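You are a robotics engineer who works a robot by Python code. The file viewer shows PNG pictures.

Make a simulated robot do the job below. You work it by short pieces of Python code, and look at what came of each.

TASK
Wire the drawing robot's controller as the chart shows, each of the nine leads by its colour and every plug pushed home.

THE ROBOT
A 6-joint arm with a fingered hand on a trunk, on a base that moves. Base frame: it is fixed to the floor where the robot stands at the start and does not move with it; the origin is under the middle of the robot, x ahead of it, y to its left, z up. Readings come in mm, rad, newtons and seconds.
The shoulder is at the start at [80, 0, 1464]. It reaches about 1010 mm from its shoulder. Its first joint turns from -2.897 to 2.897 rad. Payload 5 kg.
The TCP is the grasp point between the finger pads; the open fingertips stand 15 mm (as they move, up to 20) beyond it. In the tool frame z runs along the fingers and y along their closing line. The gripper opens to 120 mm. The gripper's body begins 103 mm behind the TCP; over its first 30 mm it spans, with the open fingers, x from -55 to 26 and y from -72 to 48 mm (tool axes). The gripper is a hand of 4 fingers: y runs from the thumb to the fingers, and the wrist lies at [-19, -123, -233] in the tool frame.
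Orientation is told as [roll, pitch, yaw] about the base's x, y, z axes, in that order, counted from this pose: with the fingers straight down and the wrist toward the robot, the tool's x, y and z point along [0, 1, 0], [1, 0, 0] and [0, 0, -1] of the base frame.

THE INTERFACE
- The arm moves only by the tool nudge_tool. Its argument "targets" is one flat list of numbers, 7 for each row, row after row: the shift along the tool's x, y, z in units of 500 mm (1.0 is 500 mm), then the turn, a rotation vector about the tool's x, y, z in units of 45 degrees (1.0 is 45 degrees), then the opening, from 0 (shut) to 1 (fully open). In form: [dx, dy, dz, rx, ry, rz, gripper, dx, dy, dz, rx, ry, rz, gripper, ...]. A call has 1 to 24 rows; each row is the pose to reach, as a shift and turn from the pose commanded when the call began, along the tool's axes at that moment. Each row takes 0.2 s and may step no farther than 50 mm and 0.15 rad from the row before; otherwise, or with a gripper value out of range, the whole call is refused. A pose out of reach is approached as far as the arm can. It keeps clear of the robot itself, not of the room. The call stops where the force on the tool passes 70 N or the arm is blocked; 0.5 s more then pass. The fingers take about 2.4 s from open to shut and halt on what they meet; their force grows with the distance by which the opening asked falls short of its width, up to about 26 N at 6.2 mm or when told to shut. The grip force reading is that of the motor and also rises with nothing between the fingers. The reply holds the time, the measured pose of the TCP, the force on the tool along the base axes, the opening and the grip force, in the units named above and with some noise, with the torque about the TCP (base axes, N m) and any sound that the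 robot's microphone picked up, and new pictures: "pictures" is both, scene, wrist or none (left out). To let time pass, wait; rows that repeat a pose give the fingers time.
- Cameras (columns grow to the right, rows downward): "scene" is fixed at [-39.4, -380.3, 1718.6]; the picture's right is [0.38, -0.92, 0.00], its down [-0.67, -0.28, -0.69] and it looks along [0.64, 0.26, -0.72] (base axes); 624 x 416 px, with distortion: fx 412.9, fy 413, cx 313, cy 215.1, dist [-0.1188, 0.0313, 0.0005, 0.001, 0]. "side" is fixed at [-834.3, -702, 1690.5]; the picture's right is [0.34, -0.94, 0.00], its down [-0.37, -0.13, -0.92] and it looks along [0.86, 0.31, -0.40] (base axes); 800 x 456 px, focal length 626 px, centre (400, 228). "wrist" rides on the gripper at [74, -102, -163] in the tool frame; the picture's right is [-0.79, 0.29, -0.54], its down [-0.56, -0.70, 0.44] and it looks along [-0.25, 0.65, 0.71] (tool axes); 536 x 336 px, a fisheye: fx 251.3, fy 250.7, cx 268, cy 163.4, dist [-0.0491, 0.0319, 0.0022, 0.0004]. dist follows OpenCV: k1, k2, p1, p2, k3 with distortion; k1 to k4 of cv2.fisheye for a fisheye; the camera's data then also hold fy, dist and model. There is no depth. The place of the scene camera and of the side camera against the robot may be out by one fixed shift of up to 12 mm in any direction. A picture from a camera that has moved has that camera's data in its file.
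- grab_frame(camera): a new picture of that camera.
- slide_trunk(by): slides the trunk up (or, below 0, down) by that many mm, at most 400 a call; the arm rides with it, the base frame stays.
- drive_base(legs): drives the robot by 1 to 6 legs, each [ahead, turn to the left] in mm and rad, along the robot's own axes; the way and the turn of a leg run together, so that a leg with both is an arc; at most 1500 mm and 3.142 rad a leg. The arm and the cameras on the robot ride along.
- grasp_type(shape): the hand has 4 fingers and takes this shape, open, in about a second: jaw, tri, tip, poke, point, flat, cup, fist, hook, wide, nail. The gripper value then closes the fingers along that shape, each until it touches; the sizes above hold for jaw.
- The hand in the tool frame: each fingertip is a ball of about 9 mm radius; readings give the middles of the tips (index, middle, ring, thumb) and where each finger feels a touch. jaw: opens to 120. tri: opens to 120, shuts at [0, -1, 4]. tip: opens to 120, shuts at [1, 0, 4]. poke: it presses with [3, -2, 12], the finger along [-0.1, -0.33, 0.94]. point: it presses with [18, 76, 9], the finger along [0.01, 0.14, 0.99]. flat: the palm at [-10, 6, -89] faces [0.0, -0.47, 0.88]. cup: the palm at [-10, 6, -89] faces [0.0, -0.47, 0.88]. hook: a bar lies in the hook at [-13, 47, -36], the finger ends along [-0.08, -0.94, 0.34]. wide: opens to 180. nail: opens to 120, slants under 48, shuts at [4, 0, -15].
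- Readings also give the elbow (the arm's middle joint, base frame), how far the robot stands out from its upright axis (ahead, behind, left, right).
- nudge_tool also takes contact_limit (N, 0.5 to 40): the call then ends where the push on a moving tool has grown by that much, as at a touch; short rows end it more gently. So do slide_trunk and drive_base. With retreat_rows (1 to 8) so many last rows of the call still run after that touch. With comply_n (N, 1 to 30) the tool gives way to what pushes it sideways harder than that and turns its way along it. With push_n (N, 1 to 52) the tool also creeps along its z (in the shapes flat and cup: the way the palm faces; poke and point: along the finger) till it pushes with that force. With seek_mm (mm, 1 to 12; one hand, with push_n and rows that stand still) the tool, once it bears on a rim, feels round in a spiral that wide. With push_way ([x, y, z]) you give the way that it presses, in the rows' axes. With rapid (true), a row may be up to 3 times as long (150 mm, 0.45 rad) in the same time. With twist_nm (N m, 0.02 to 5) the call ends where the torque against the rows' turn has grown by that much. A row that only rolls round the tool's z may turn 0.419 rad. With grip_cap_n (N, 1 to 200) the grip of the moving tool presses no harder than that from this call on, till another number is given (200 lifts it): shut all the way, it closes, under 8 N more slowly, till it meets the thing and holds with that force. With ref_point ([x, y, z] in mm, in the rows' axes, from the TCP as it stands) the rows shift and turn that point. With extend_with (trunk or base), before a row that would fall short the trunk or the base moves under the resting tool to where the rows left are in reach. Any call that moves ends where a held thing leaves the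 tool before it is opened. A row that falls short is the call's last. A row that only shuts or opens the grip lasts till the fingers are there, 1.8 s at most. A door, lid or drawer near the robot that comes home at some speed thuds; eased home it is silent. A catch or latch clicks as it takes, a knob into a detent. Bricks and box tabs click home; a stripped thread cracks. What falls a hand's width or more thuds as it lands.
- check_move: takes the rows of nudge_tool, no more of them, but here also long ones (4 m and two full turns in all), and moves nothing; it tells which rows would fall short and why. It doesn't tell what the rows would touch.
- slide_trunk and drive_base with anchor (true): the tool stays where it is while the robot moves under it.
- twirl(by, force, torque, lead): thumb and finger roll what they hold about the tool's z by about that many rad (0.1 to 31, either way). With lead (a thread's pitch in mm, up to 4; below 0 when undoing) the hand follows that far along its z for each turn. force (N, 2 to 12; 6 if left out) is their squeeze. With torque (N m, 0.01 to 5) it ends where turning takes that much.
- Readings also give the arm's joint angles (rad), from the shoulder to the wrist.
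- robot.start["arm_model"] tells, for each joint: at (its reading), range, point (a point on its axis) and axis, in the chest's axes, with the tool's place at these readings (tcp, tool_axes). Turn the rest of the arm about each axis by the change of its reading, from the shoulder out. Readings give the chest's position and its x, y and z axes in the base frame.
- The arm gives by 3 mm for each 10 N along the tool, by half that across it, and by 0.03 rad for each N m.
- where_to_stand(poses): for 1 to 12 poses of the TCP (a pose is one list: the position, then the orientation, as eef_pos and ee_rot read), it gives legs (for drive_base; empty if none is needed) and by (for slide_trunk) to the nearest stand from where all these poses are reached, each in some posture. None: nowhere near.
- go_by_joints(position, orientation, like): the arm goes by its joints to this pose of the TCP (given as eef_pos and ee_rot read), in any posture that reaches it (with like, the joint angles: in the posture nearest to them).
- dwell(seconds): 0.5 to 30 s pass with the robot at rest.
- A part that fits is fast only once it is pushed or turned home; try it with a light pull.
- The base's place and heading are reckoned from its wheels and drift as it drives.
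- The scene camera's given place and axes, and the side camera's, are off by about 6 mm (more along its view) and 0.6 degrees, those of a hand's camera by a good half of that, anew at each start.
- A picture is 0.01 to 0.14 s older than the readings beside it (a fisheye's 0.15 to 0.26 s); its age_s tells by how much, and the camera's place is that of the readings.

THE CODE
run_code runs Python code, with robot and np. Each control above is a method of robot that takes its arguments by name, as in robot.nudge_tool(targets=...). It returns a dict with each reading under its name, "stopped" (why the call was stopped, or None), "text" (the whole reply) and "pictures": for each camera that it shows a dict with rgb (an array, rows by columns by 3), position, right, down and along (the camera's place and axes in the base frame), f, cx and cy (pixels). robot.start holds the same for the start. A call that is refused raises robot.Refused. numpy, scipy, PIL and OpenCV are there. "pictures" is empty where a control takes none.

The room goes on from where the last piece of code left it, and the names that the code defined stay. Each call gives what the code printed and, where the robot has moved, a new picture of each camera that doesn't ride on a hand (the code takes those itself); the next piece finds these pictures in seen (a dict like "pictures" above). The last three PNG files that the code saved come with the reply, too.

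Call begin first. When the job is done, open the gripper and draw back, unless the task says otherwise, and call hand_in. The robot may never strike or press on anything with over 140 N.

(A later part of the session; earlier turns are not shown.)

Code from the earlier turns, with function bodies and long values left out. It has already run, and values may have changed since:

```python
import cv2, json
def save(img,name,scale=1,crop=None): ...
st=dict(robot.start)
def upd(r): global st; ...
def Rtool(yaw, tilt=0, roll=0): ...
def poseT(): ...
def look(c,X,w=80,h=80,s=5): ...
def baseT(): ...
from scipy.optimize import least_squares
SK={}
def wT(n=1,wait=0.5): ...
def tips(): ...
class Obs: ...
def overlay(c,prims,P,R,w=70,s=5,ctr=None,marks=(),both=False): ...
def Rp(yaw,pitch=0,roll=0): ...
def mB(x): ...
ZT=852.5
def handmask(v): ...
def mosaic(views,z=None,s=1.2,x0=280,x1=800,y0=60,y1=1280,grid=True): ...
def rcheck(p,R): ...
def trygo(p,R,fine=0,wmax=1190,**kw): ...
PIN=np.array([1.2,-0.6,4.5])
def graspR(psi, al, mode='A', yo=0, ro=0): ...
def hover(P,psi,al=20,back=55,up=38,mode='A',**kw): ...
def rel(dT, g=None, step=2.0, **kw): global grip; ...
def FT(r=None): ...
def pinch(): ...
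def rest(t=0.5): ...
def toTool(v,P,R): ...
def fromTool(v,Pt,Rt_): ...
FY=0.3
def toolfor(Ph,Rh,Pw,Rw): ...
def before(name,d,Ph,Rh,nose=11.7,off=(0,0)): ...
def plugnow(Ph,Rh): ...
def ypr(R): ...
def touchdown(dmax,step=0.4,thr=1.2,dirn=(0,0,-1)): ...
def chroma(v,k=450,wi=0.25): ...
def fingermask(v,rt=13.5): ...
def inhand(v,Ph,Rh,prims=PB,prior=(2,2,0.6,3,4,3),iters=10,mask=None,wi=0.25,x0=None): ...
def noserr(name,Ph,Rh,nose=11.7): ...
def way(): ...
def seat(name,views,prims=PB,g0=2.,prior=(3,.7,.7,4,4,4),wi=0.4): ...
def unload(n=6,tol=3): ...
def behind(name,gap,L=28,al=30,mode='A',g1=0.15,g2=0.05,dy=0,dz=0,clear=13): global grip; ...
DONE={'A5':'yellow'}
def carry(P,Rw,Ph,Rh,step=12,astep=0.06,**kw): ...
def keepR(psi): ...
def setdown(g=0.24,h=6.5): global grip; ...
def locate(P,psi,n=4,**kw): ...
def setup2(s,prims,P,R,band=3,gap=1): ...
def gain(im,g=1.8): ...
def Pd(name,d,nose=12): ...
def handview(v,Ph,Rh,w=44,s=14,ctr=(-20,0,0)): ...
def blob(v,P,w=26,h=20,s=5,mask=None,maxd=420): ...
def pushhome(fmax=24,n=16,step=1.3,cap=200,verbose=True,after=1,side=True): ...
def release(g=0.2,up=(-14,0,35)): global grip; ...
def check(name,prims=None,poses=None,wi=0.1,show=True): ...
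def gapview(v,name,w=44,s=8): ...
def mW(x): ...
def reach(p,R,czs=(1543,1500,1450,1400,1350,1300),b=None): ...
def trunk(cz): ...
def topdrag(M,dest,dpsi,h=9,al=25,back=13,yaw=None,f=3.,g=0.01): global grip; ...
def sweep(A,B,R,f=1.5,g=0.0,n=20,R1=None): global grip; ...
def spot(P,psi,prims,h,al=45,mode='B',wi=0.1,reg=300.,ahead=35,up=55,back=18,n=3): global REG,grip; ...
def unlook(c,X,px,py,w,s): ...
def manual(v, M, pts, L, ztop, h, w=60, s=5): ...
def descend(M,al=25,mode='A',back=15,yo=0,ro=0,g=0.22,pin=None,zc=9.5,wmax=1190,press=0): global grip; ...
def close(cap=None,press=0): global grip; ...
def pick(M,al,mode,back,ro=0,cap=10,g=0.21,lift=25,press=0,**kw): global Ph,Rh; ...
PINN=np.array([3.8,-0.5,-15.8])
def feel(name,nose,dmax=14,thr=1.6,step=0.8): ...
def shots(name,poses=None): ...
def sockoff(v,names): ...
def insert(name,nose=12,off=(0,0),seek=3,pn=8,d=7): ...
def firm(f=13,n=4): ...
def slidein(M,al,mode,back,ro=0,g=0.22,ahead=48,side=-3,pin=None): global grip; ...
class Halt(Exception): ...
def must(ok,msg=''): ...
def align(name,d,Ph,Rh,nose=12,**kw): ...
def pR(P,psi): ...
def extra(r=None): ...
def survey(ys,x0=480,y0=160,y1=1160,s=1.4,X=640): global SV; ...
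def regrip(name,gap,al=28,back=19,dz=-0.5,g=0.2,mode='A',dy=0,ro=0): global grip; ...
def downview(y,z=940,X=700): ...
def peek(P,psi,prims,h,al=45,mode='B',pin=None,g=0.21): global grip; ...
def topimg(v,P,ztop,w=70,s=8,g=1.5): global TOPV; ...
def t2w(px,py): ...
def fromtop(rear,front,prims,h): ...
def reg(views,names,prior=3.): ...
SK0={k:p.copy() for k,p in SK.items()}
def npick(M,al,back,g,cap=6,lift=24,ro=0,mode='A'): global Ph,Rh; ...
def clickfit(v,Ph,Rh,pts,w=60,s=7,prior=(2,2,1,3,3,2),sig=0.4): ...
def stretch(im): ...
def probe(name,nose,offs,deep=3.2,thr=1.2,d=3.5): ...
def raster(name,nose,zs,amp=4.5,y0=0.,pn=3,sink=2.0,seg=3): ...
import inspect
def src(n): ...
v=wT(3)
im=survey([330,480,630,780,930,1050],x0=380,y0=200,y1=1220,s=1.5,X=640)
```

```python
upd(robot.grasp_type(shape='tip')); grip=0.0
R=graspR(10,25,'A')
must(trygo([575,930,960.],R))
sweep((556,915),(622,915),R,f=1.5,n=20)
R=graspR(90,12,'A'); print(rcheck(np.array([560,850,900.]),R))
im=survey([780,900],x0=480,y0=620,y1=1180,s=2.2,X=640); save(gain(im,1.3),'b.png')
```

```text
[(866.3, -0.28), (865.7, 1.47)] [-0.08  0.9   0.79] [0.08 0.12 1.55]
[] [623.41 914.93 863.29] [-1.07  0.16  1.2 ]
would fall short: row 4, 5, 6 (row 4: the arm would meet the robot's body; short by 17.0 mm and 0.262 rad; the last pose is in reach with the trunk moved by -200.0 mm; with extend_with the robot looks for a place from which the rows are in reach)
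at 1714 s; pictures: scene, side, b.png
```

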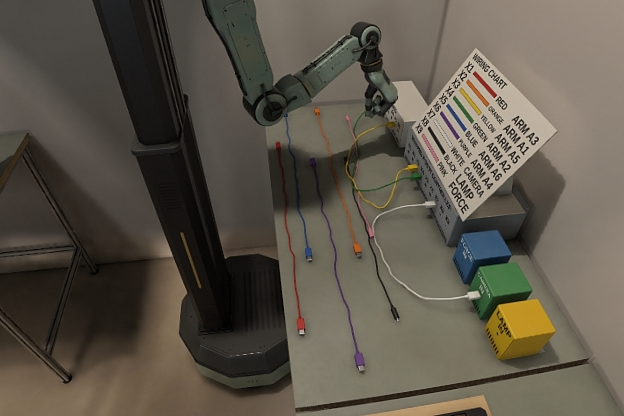

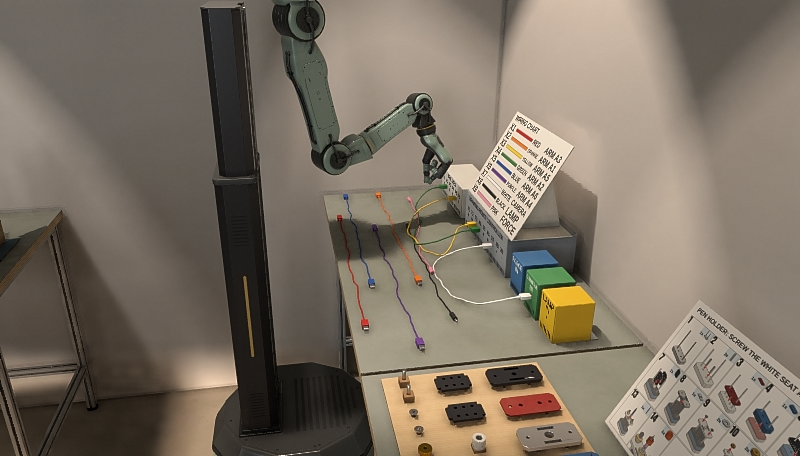

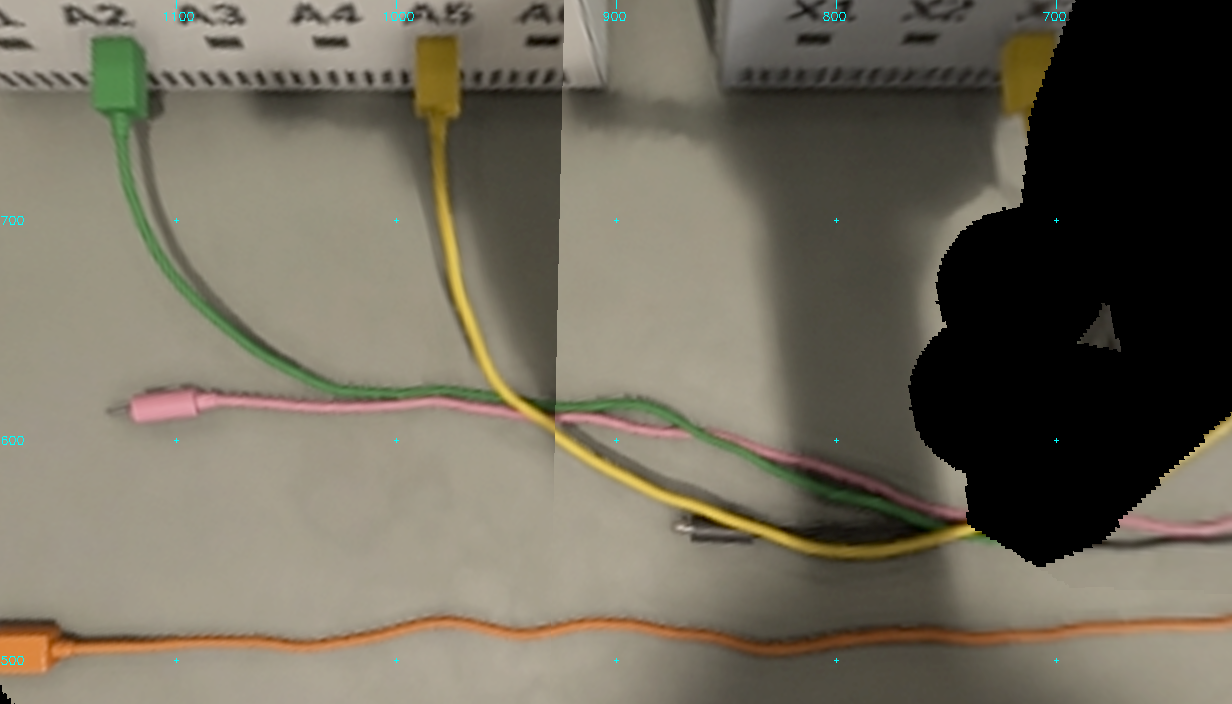

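```python
b0=baseT(); print(b0)
def gp(P,psi,al,mode='A',back=15,z=None,pin=PINN):
    R=graspR(psi,al,mode); G=np.array([P[0],P[1],ZT+8 if z is None else z])-Rp(psi)[:,0]*back; return G-R@pin,R
tests={'blkL':gp((560,865),90,12),'peel':gp((510,860),80,12,z=910),'peel2':gp((520,700),45,12,z=920),'peel3':gp((600,560),10,12,z=910),'X8':gp((763,524),0,12,z=900),'X9':gp((763,482),0,12,z=900),
'pinkL':gp((615,1120),95,12),'blkR':gp((566,240),-90,1),'blkRB':gp((566,240),-90,40,'B'),'LAMP':gp((766,148),0,12,z=900),'pinkR':gp((568,500),-90,1),'FORCE':gp((765,360),0,12,z=900),
'purL':gp((446,870),90,25,pin=PIN),'redL':gp((340,970),90,25,pin=PIN),'bluL':gp((382,1186),90,25,pin=PIN),'orL':gp((507,1183),90,25,pin=PIN),
'A4':gp((761,1024),0,25,z=900,pin=PIN),'A6':gp((761,940),0,25,z=900,pin=PIN),'A1':gp((761,1150),0,45,'B',z=900,pin=PIN),'A3':gp((761,1066),0,45,'B',z=900,pin=PIN),
'orR':gp((516,455),-90,45,'B',pin=PIN),'purR':gp((458,135),-90,45,'B',pin=PIN),'bluR':gp((385,455),-90,45,'B',pin=PIN),'redR':gp((338,245),-90,45,'B',pin=PIN),
'X1':gp((762,818),0,45,'B',z=900,pin=PIN),'X6':gp((762,608),0,45,'B',z=900,pin=PIN)}
for dx in (0,-80,-200):
    print('base',b0[0]+dx)
    for k,(p,R) in tests.items(): print('  %-6s'%k,*reach(p,R,czs=(1543,1450,1350),b=(b0[0]+dx,b0[1],b0[2])))
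```

```text
(np.float64(152.03998047637978), np.float64(739.0490134874291), np.float64(0.22698086542055051))
base 152.03998047637978
  blkL   0.74/-34 0.45/-44 0.18/-26
  peel   0.51/-84 0.23/-87   --  
  peel2  0.46/-108 0.19/-110   --  
  peel3  0.70/ 20 0.44/ 27 0.21/ 67
  X8     0.74/201 0.52/201 0.29/226
  X9     0.80/208 0.57/208 0.34/231
  pinkL  1.12/122 0.85/117 0.58/132
  blkR     --   0.30/322   --  
  blkRB  1.20/129 1.01/121 0.75/127
  LAMP     --   0.53/307 0.85/298
  pinkR  0.02/241   --     --  
  FORCE  0.98/244 0.73/238 0.49/254
  purL   0.49/-139 0.31/-161 0.02/-161
  redL   0.49/101 0.31/103 0.02/103
  bluL   0.91/ 77 0.65/ 77 0.40/ 79
  orL    1.01/ 85 0.72/ 82 0.48/ 92
  A4     0.40/252 0.17/239   --  
  A6     0.39/218 0.18/214   --  
  A1     1.20/182 1.03/177 0.80/192
  A3     1.16/151 0.88/148 0.65/168
  orR    0.76/-18 0.51/-32 0.23/-25
  purR   0.90/110 1.09/105 0.83/108
  bluR   0.57/ 23 0.41/ 16 0.11/ 15
  redR   0.71/ 79 0.75/ 80 0.49/ 79
  X1     0.76/111 0.74/109 0.51/135
  X6     0.42/170 0.45/166 0.28/183
base 72.03998047637978
  blkL   0.89/ 38 0.60/ 32 0.35/ 55
  peel   0.62/-21 0.35/-17 0.11/ 21
  peel2  0.57/-33 0.31/-26 0.08/ 18
  peel3  0.77/ 95 0.54/103 0.27/140
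  X8     0.82/286 0.58/276 0.36/292
  X9     0.88/293 0.63/281 0.41/296
  pinkL  1.19/175 0.93/167 0.65/180
  blkR     --     --     --  
  blkRB  1.01/173 1.16/160 0.90/165
  LAMP     --     --     --  
  pinkR  0.18/343   --     --  
  FORCE  0.57/333 0.81/307 0.57/313
  purL   0.68/-71 0.40/-85 0.12/-71
  redL   0.54/-39 0.33/-51 0.04/-49
  bluL   0.97/ 78 0.69/ 76 0.44/ 84
  orL    1.13/113 0.84/109 0.60/122
  A4       --   0.34/302 0.13/301
  A6     0.55/293 0.32/275 0.13/284
  A1     0.90/252 1.25/238 1.00/248
  A3     1.10/223 1.12/214 0.88/229
  orR    0.92/ 29 0.63/ 17 0.36/ 30
  purR   0.99/141 1.18/133 0.92/136
  bluR   0.67/-29 0.45/-43 0.17/-40
  redR   0.93/ 80 0.76/ 78 0.50/ 81
  X1     0.73/192 0.83/187 0.63/208
  X6     0.39/241 0.56/229 0.39/241
base -47.96001952362022
  blkL   1.20/158 0.90/150 0.64/170
  peel   0.86/ 91 0.61/ 99 0.40/136
  peel2  0.82/ 85 0.57/ 96 0.37/138
  peel3  0.80/214 0.57/216 0.34/242
  X8       --   0.46/411 0.56/394
  X9       --   0.28/426 0.62/398
  pinkL  0.66/289 1.08/261 0.80/265
  blkR     --     --     --  
  blkRB  0.40/285 1.01/242 1.12/240
  LAMP     --     --     --  
  pinkR    --     --     --  
  FORCE    --     --   0.44/422
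  purL   0.90/ 41 0.61/ 35 0.36/ 58
  redL   0.74/-25 0.45/-35 0.18/-18
  bluL   1.13/112 0.84/108 0.60/121
  orL    1.11/188 1.05/178 0.78/189
  A4       --     --     --  
  A6       --     --   0.40/378
  A1       --   0.61/353 1.00/341
  A3       --   0.88/327 1.05/326
  orR    1.20/133 0.89/120 0.64/134
  purR   0.62/215 1.10/193 1.12/193
  bluR   0.90/ 21 0.61/  9 0.34/ 21
  redR   1.18/104 0.87/ 97 0.62/104
  X1     0.51/336 0.85/306 0.76/312
  X6       --   0.50/342 0.59/335
at 1714 s; pictures: none, as the robot has not moved
```

```python
must(trygo([660,800,1010.],Rtool(-20,0,20)))
r=upd(robot.drive_base(legs=[[-110,0]])); print(r['stopped'],baseT(),poseT()[0])
trunk(1480)
vs=[]
for y in (800,640,520):
    if trygo([655,y,965.],Rtool(0,0,25)): vs.append(wT(3))
d=reg(vs,['X1','X2','X5','X6','X8','X9','A6'])
for v in vs: print(sockoff(v,['X1','X2','X5','X6','X8','X9']))
save(gain(vs[-1]['rgb'],1.3),'b.png',scale=2); print({k:np.round(SK[k]-SK0[k],1).tolist() for k in SK})
```

```text
None (np.float64(43.90208055178874), np.float64(739.1168360436827), np.float64(0.16968508590747433)) [ 550.06  800.19 1010.7 ]
trunk 1480.0 None [ 549.7   800.17 1011.2 ]
reg ['X1', 'X2', 'X5', 'X2', 'X5', 'X6'] [ 0.23  0.14 -1.2 ] sd [0.26 0.15 0.48] res 0.4740605360406107
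None
  X1 [ 0.    0.39 -0.8 ]
  X2 [ 0.    0.48 -1.09]
  X5 [ 0.    0.57 -0.64]
[ 0.    0.48 -0.8 ]
  X2 [ 0.   -0.19 -1.11]
  X5 [ 0.   -0.27 -0.44]
  X6 [ 0.   -0.49 -0.52]
[ 0.   -0.27 -0.52]
{'A1': [0.0, 0.0, 0.0], 'A2': [0.0, 0.0, 0.0], 'A3': [0.0, 0.0, 0.0], 'A4': [0.0, 0.0, 0.0], 'A5': [0.0, 0.0, 0.0], 'A6': [0.0, 0.0, 0.0], 'X1': [0.0, 0.0, 0.0], 'X2': [0.0, 0.0, 0.0], 'X3': [0.0, 0.0, 0.0], 'X4': [0.0, 0.0, 0.0], 'X5': [0.0, 0.0, 0.0], 'X6': [0.0, 0.0, 0.0], 'X7': [0.0, 0.0, 0.0], 'X8': [0.0, 0.0, 0.0], 'X9': [0.0, 0.0, 0.0], 'FORCE': [0.0, 0.0, 0.0], 'CAMERA': [-0.5, -0.6, 0.2], 'LAMP': [0.0, 0.0, 0.0]}
at 1725 s; pictures: scene, side, b.png
```

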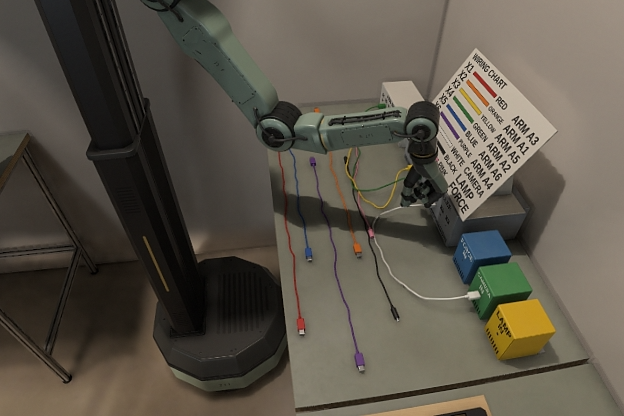

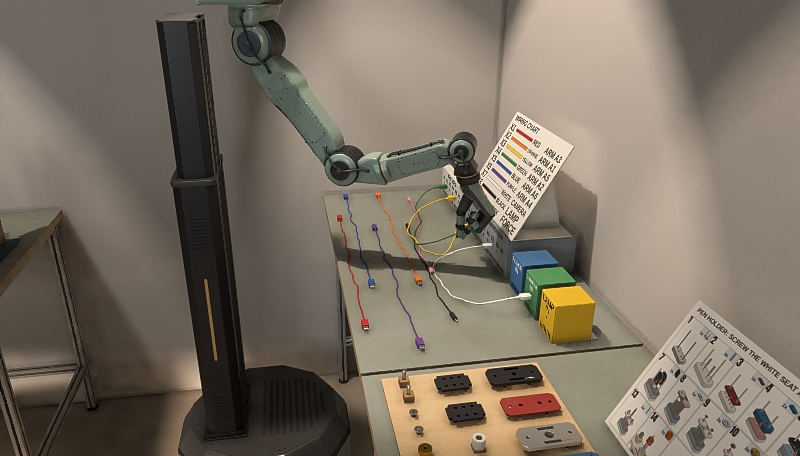

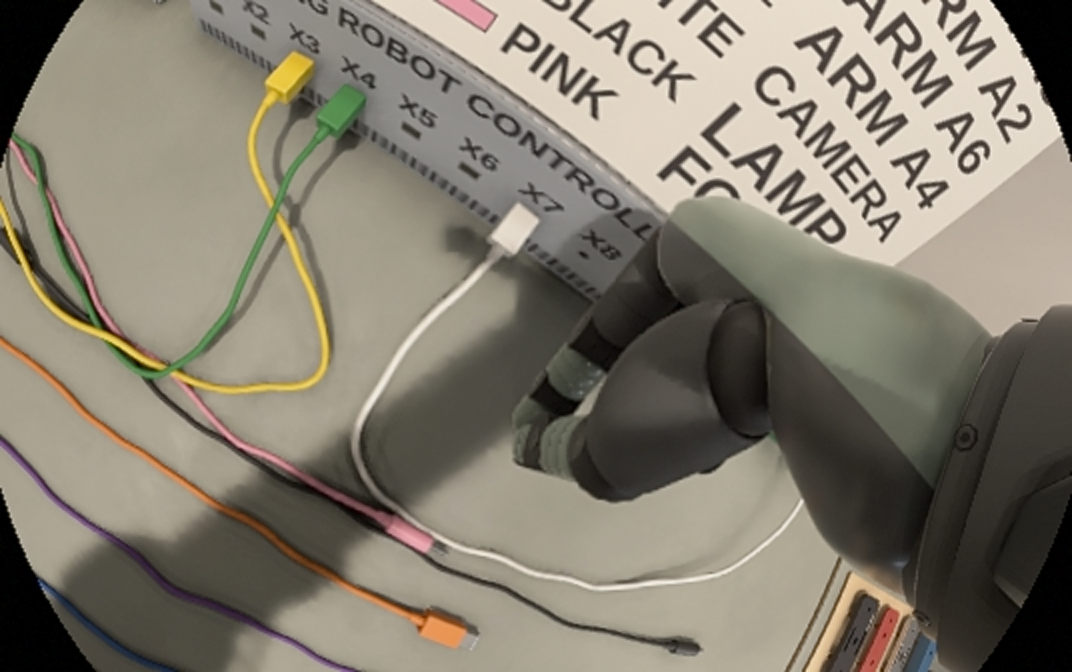

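```python
must(trygo([620,700,980.],Rtool(-30,0,10)))
upd(robot.grasp_type(shape='nail')); grip=0.2
must(trygo([590,800,960.],graspR(70,12,'A')))
v=peek((560,865),90,None,5.5,al=12,mode='A',pin=PINN,g=0.2)
a=topimg(v,(562,855),5.5,w=90,s=8); save(a,'a.png'); save(gain(v['rgb'],1.3),'b.png',scale=2); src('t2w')
```

```text
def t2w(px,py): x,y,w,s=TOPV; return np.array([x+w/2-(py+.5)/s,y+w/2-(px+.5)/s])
at 1732 s; pictures: scene, side, a.png, b.png
```

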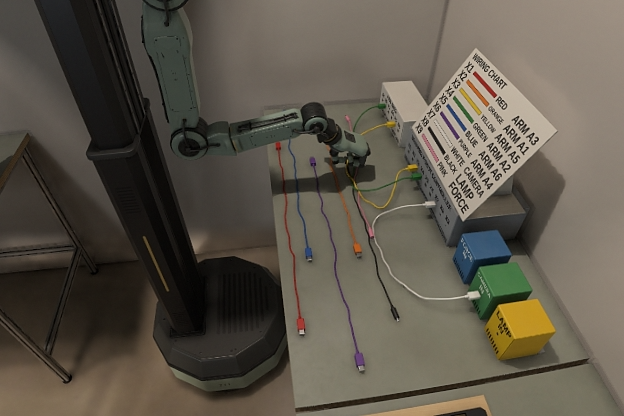

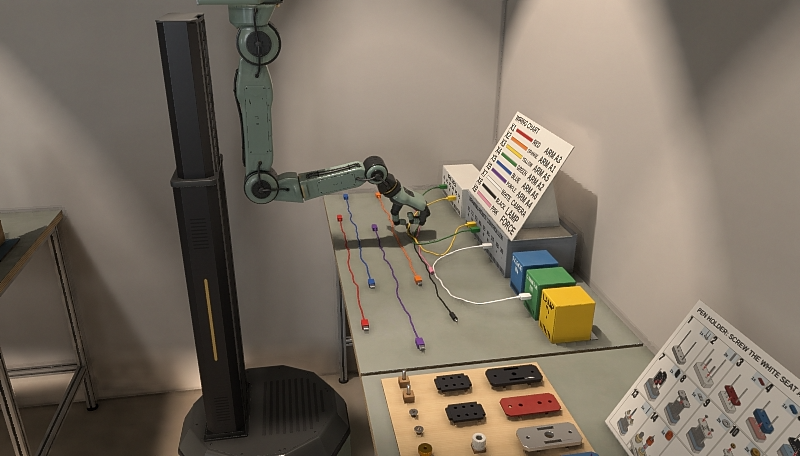

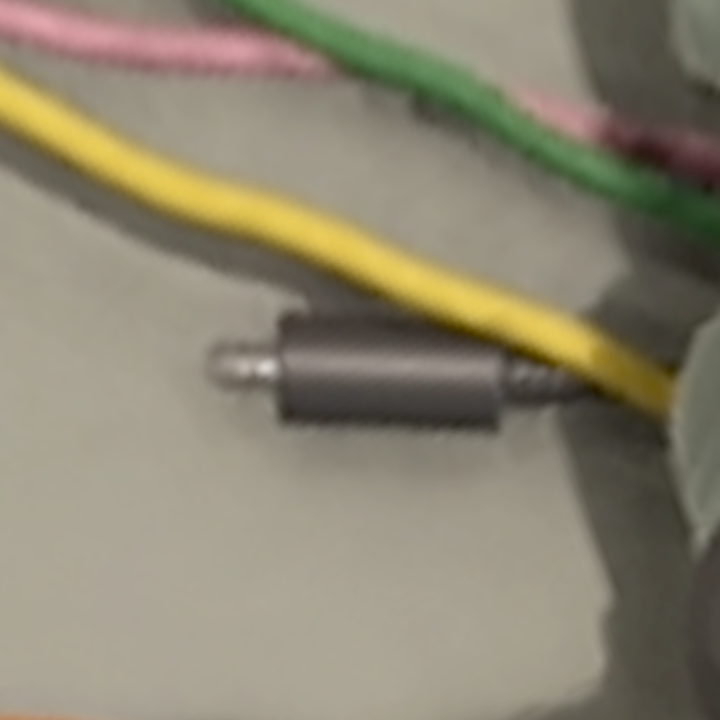

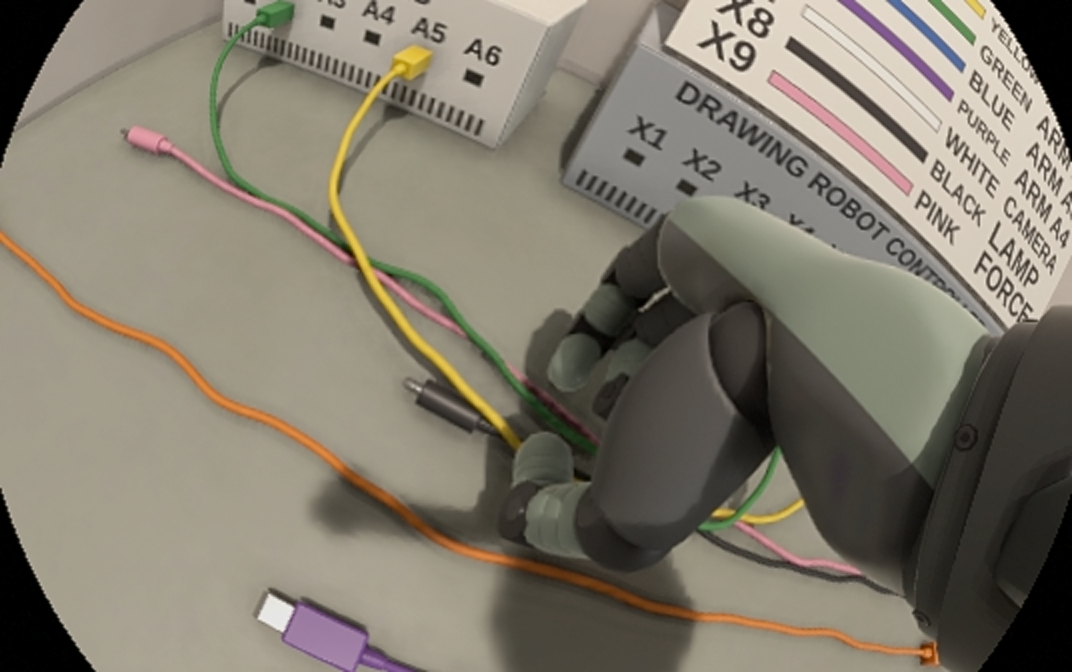

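```python
PK=[('c',-27.5,0,5.75),('c',0,9,2.75),('c',-36.5,-27.5,2.9)]
M=fromtop((500,378),(280,368),PK,5.75)
o=gain(overlay(v,*M,w=60,both=True),1.5)
ok=slidein(M,12,'A',16,ro=1,g=0.17,ahead=48,side=2,pin=PINN); print(ok,st['finger_gap'],tips())
v=wT(3); save(np.hstack([o,gain(overlay(v,*M,w=60,both=True),1.5)]),'a.png'); save(gain(v['rgb'],1.3),'b.png',scale=2)
```

```text
len 27.528394431931552 P [560.94 864.92] 87.39743779750019
(844.3, 1.69) 6.68273948484341
None
in [ 0.93  0.76 -2.28] [0.35 1.25 4.63] [[2.1, 18.5, -6.5], None, None, None]
True 20.7 [[  4.7  19.3 -14.9]
 [-11.2  -4.8 -54.8]
 [-33.2  -8.9 -65.7]
 [  3.5 -21.5 -16.7]]
at 1760 s; pictures: scene, side, a.png, b.png
```

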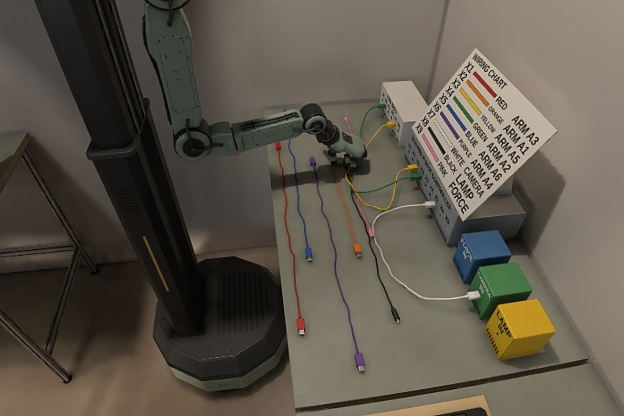

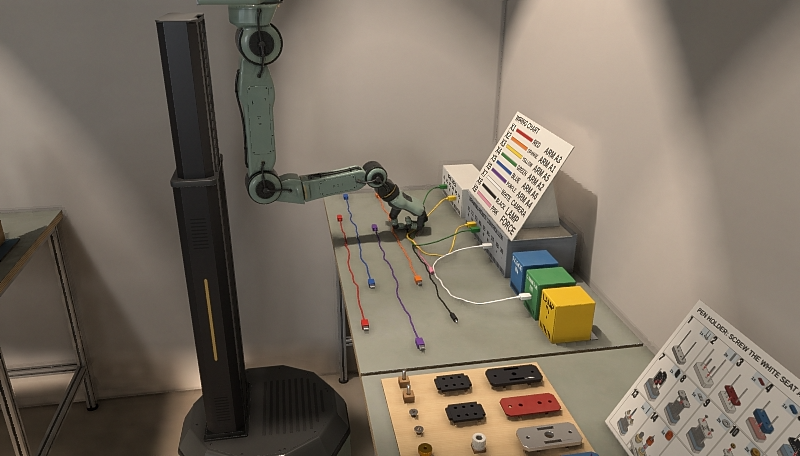

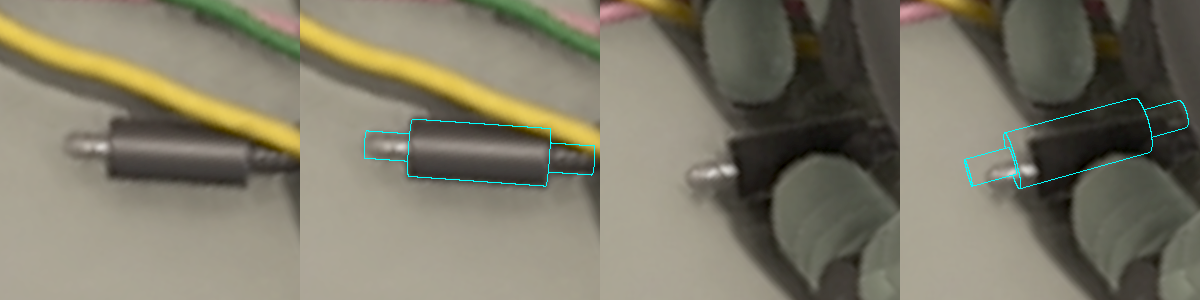

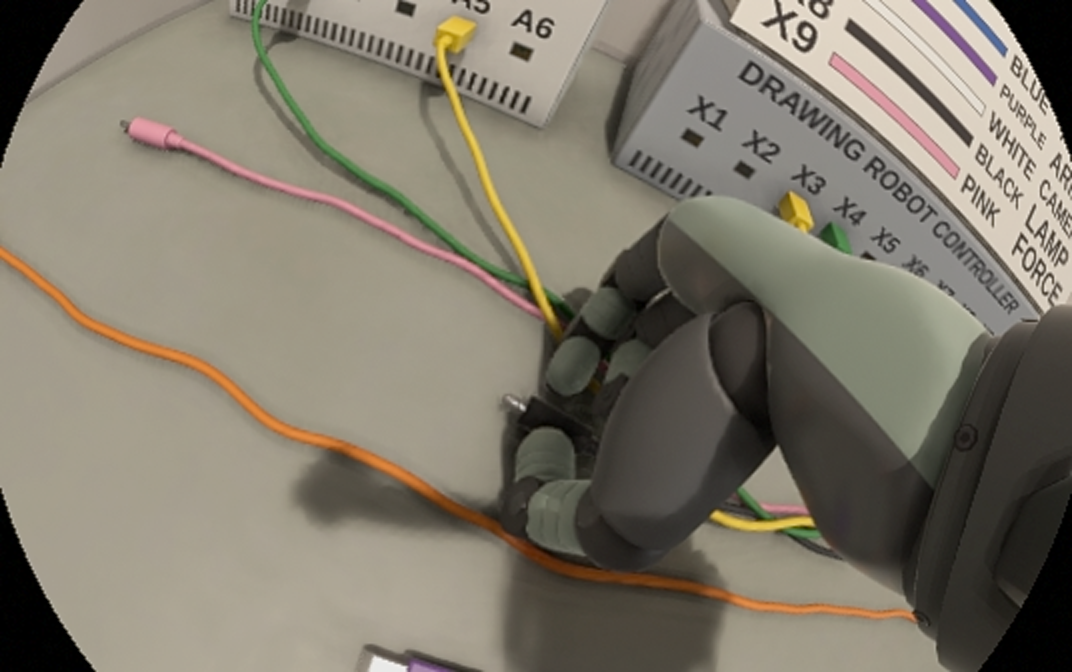

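```python
a=M[2][:,0]; rel([0,0,0.6]); rel(-a*5+[-1.5,0,0],step=1.5); rest(); print(FT(),pinch()-[0,0,ZT])
v0=wT(2); close(cap=6,press=3); v1=wT(3)
M1=(PK,M[1]-a*6,M[2]); Ph,Rh=toTool(v1,M1[1],M1[2])
rel([0,0,10],step=5); v2=wT(3); print('lifted',st['finger_gap'],st['gripper_force'],st.get('touch'),FT())
save(gain(np.hstack([overlay(v0,*M1,w=60,s=6),overlay(v1,*M1,w=60,s=6),overlay(v2,PK,*fromTool(v2,Ph,Rh),w=60,s=6,both=True)]),1.9),'a.png'); save(gain(v2['rgb'],1.3),'b.png',scale=2)
```

```text
[2.16 2.99 4.27] [559.88 845.45   7.6 ]
gripped 6.2 6.4 [2.54 2.37 3.01] [[4.7, 4.4, -12.2], None, None, [2.1, -7.3, -13.7]] []
lifted 5.8 6.0 [[4.9, 4.7, -12.6], None, None, [1.6, -6.9, -13.7]] [-0.46  0.01 -0.08]
at 1768 s; pictures: scene, side, a.png, b.png
```

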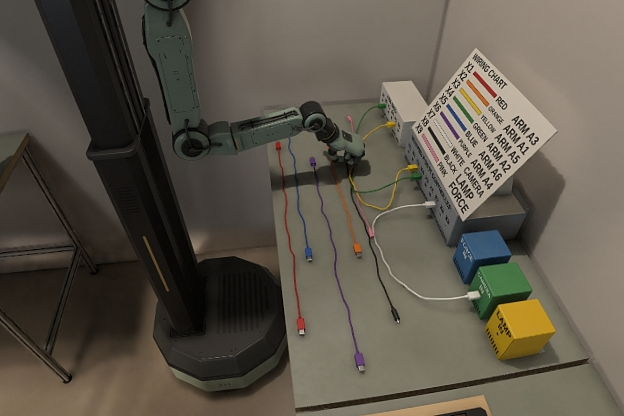

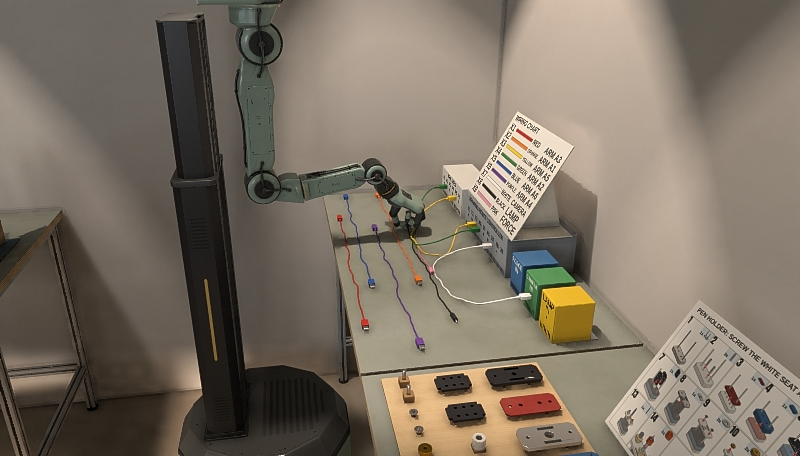

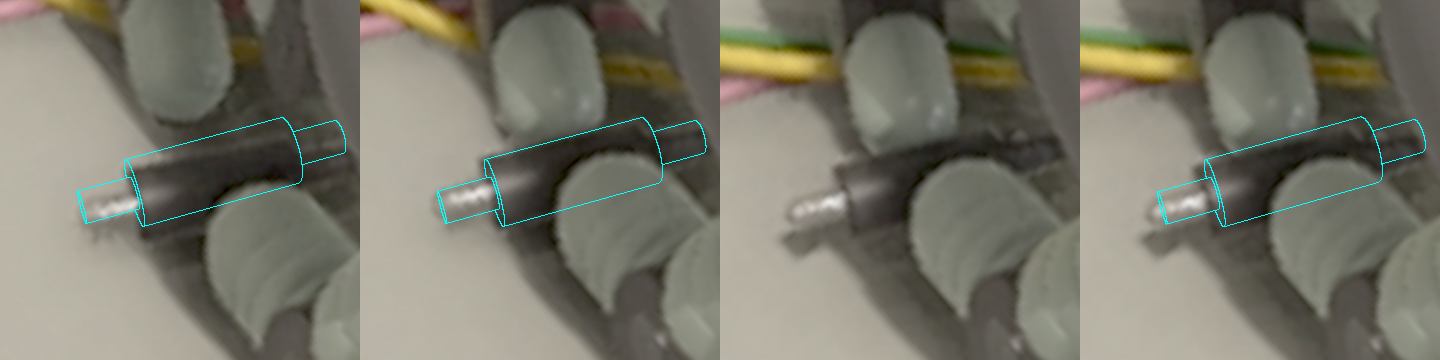

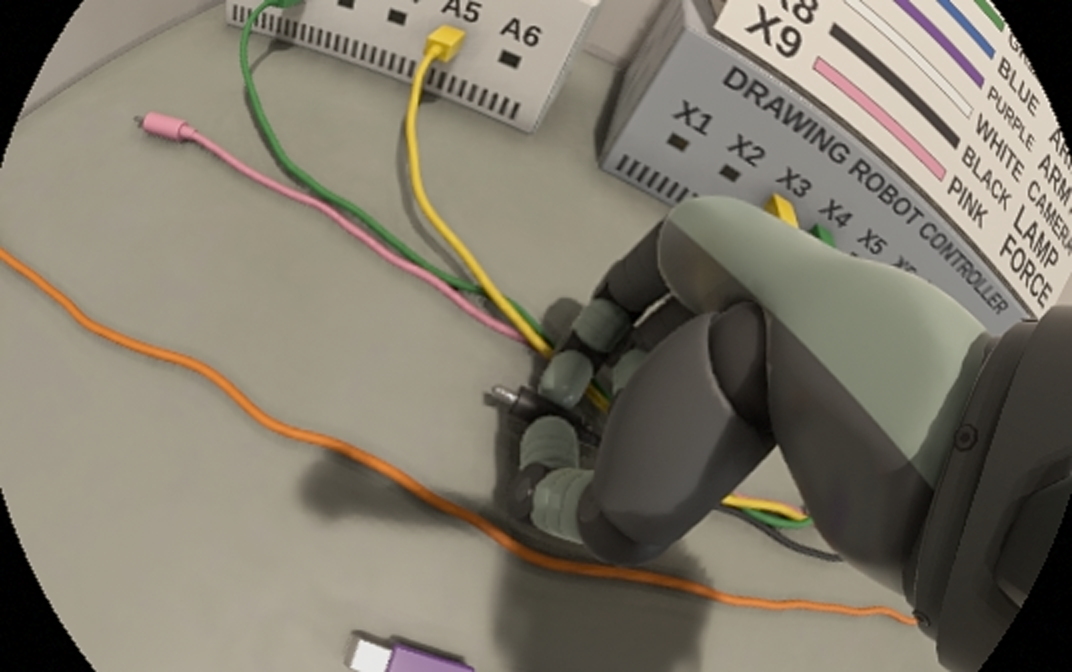

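```python
def sidezoom(box=(330,170,600,370),s=3,cam='side'):
    im=robot.grab_frame(camera=cam)['pictures'][cam]['rgb']; x0,y0,x1,y1=box
    return gain(cv2.resize(im[y0:y1,x0:x1],None,fx=s,fy=s,interpolation=cv2.INTER_CUBIC),1.3)
must(carry([540,865,ZT+28],Rp(95),Ph,Rh,contact_limit=6)); print(FT(),st['finger_gap'])
must(carry([500,855,ZT+45],Rp(100),Ph,Rh,contact_limit=6)); print(FT(),st['finger_gap'])
must(carry([480,815,ZT+75],Rp(90),Ph,Rh,contact_limit=6)); print(FT(),st['finger_gap'])
v=wT(3); save(gain(v['rgb'],1.3),'b.png',scale=2)
save(np.hstack([sidezoom(),sidezoom((290,110,490,310),3,'scene')]),'a.png')
```

```text
[ 0.09 -0.05 -0.1 ] 5.8
[-0.28  0.51 -0.8 ] 5.8
NO [479.92 800.06 913.15] would fall short: row 4, 5, 6 (row 4: the arm would meet the robot's body; short by 5.0 mm and 0.017 rad; the last pose is in reach with the trunk moved by -100.0 mm; with extend_with the robot looks for a place from which the rows are in reach)
Traceback (most recent call last):
  File "code132", line 6, in <module>
    must(carry([480,815,ZT+75],Rp(90),Ph,Rh,contact_limit=6)); print(FT(),st['finger_gap'])
    ~~~~^^^^^^^^^^^^^^^^^^^^^^^^^^^^^^^^^^^^^^^^^^^^^^^^^^^^^
  File "code84", line 5, in must
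    if not ok: raise Halt('move failed '+msg+' '+str(st['stopped']))
               ^^^^^^^^^^^^^^^^^^^^^^^^^^^^^^^^^^^^^^^^^^^^^^^^^^^^^
Halt: move failed  None
at 1771 s; pictures: scene, side
```

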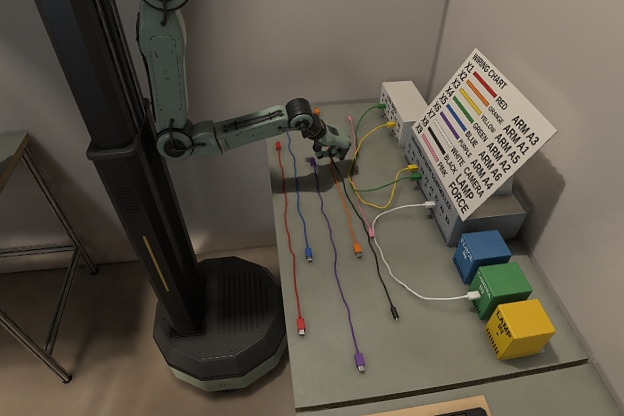

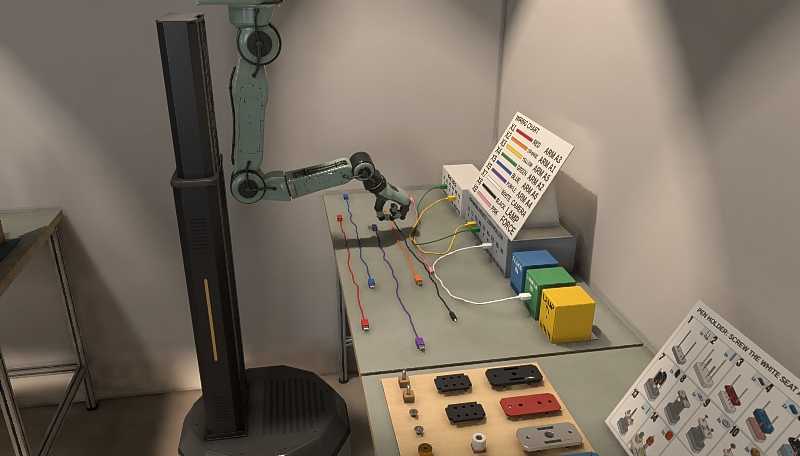

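```python
ims=[]
for P,h in (([545,830,ZT+105],75),([610,750,ZT+115],50),([670,650,ZT+100],25),([700,560,ZT+70],5)):
    must(carry(P,Rp(h),Ph,Rh,contact_limit=6)); print(FT(),st['finger_gap'],st['gripper_force'])
    ims.append(sidezoom((330,180,560,350),2))
v=wT(3); save(gain(v['rgb'],1.3),'b.png',scale=2)
save(np.vstack([np.hstack(ims[:2]),np.hstack(ims[2:])]),'a.png')
```

```text
[-0.13  0.77 -0.8 ] 5.8 5.8
[-0.67  0.04 -0.4 ] 5.4 6.0
[ 0.09  0.76 -0.6 ] 5.4 5.5
[-0.46 -0.19 -0.3 ] 5.4 5.9
at 1789 s; pictures: scene, side, b.png, a.png
```

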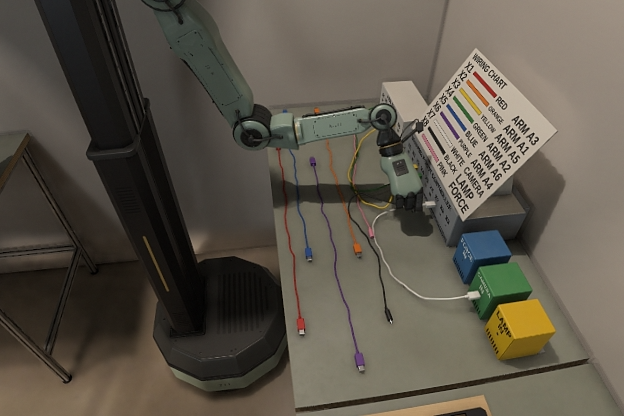

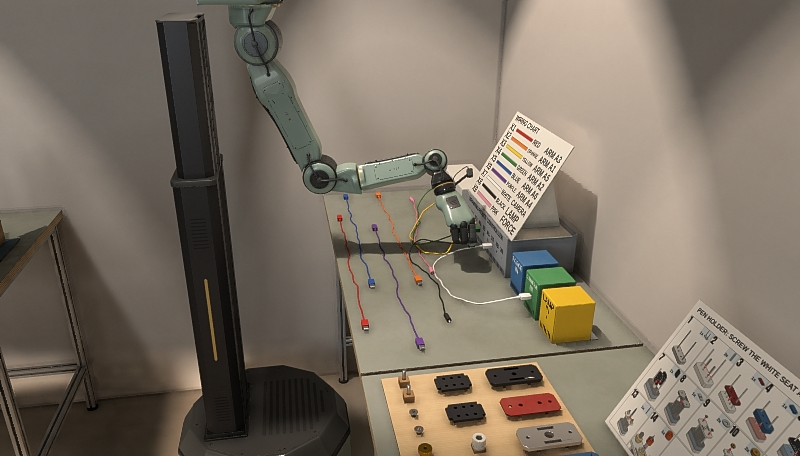

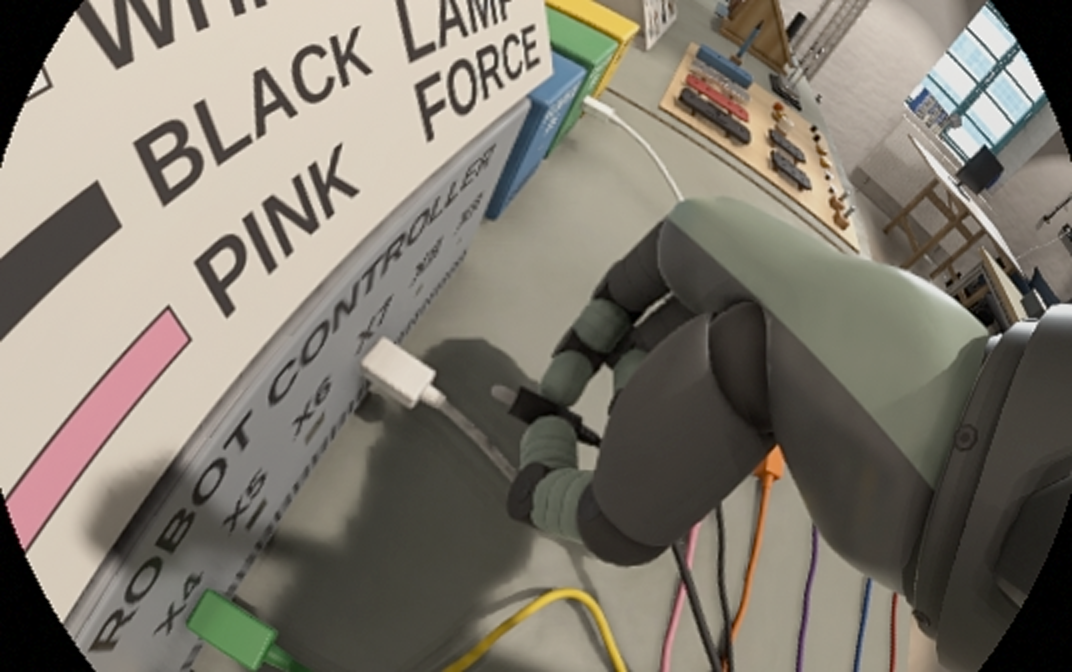

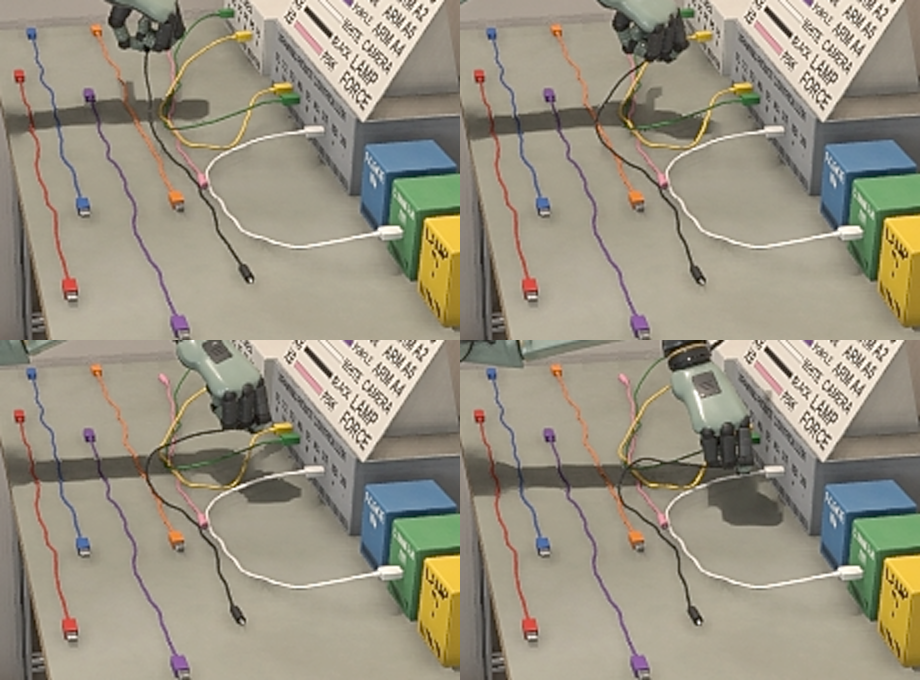

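```python
must(carry(Pd('X8',35,9)+[0,0,12],Rp(FY),Ph,Rh,contact_limit=5)); must(carry(Pd('X8',22,9),Rp(FY),Ph,Rh,contact_limit=4)); rest(); print(FT(),st['finger_gap'],st['gripper_force'],st.get('touch'),tips())
v=wT(5); save(gain(v['rgb'],1.3),'b.png',scale=2)
save(gain(overlay(v,PK,*fromTool(v,Ph,Rh),w=60,s=9,both=True),1.9),'a.png'); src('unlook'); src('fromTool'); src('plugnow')
```

```text
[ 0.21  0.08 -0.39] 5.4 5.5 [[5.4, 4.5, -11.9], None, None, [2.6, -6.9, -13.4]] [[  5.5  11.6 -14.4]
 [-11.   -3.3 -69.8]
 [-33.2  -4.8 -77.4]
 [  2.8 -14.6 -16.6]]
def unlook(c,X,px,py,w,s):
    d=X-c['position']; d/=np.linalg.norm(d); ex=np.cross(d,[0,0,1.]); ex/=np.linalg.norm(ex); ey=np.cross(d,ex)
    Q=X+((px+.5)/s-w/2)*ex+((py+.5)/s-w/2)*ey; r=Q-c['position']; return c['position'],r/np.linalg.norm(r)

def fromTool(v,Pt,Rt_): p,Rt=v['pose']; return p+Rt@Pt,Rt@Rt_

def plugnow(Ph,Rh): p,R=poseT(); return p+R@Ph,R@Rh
at 1793 s; pictures: scene, side, b.png, a.png
```

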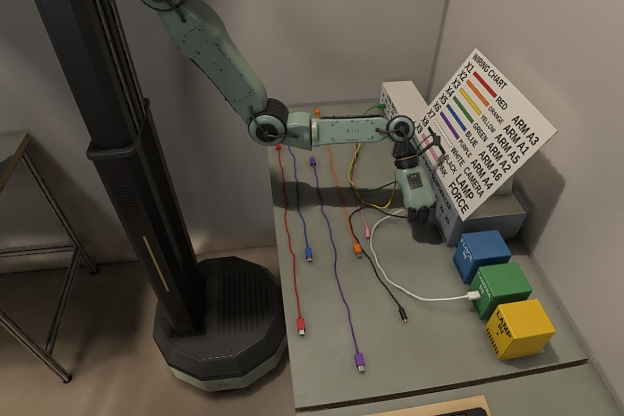

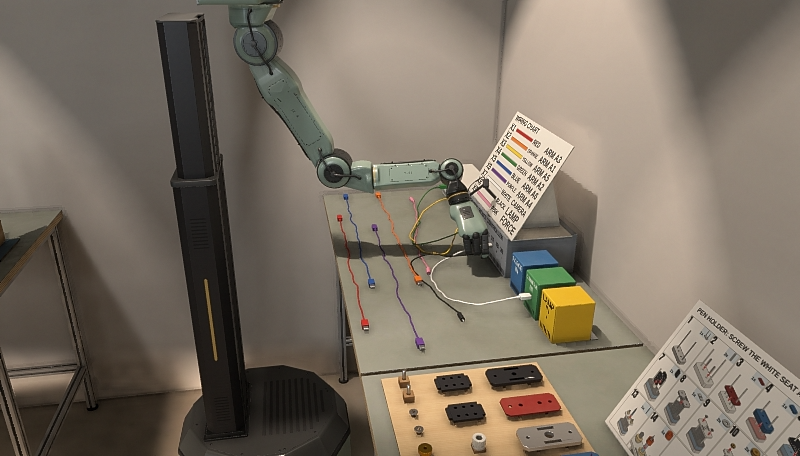

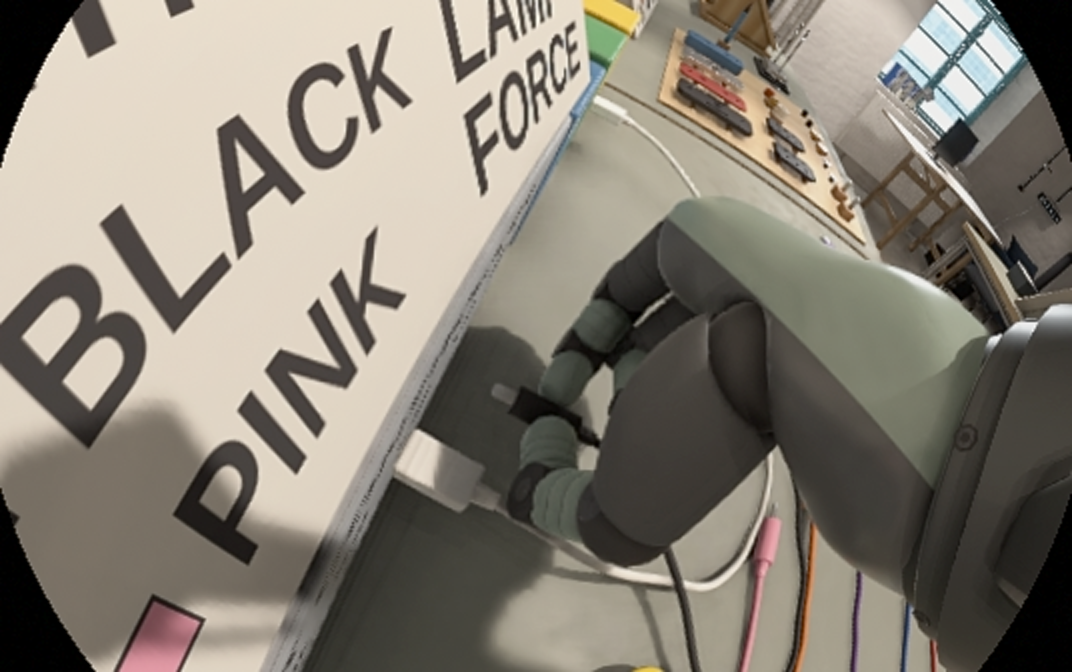

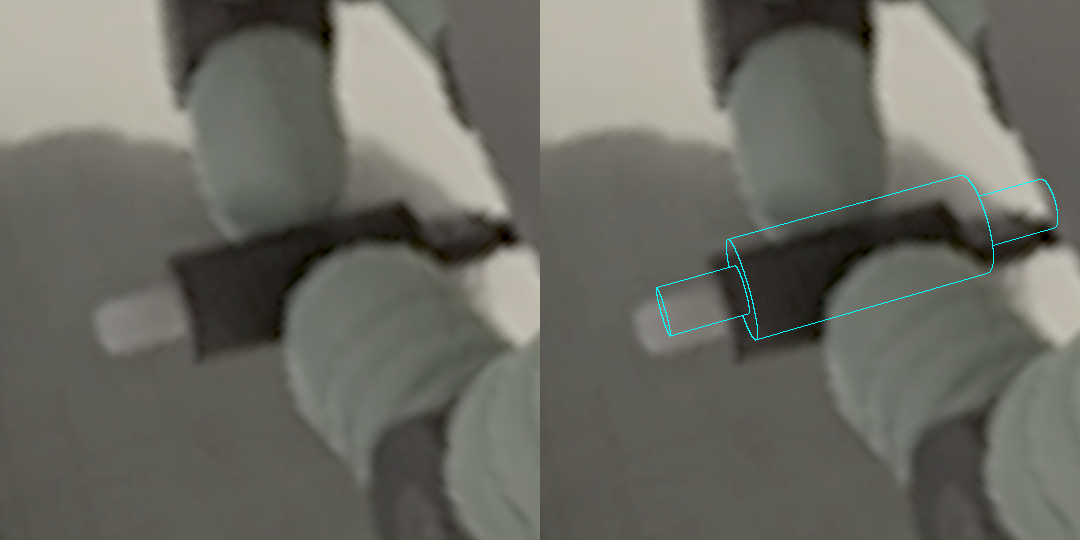

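```python
def centred(Ph,Rh):
    t=tips(); m=(t[0]+t[3])/2; tc=st.get('touch')
    if tc and tc[0] and tc[3]: m=(m+(np.array(tc[0])+np.array(tc[3]))/2)/2
    q=Ph+Rh[:,0]*((m-Ph)@Rh[:,0]); print('axis at pinch (tool)',q,'mid',m,'back',-(m-Ph)@Rh[:,0])
    return Ph+np.array([0,m[1]-q[1],0]),Rh
def roundfit(v,Ph,Rh,pts,w=60,s=9,prior=(3,.6,3,2.5,5,.1)):
    P0,R0_=fromTool(v,Ph,Rh); X=P0+R0_@[-8,0,0]; rs=[unlook(v,X,px,py,w,s) for _,(px,py) in pts]
    P0,R0_=fromTool(v,*centred(Ph,Rh)); piv=np.array([-14,0,0.])
    def mod(x):
        R=R0_@Rp(x[3],x[4],x[5]); return P0+R0_@(piv+x[:3])-R@piv,R
    def f(x):
        P,R=mod(x); return np.r_[np.ravel([np.cross(P+R@np.array([m,0,0.])-o,d)/0.35 for (m,_),(o,d) in zip(pts,rs)]),x/np.array(prior)]
    s_=least_squares(f,np.zeros(6)); P,R=mod(s_.x); print('roundfit',s_.x,np.abs(s_.fun[:-6]).max()*.35); return toTool(v,P,R)
Ph2,Rh2=roundfit(v,Ph,Rh,[(9.5,(98,333)),(0,(188,309)),(-27.5,(417,252))]); centred(Ph2,Rh2); print(ypr(fromTool(v,Ph2,Rh2)[1]))
save(gain(overlay(v,PK,*fromTool(v,Ph2,Rh2),w=60,s=9,both=True),2.3),'a.png')
```

```text
axis at pinch (tool) [  3.69  -0.14 -13.89] mid [  3.8   -1.52 -14.4 ] back 14.19703546955503
roundfit [ 2.35  0.15 -1.7  -0.5   2.13  0.  ] 0.34244056046297544
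axis at pinch (tool) [  3.41  -1.67 -12.12] mid [  3.8   -1.52 -14.4 ] back 16.468178725255108
[-0.19  2.07 -0.23]
at 1793 s; pictures: a.png
```

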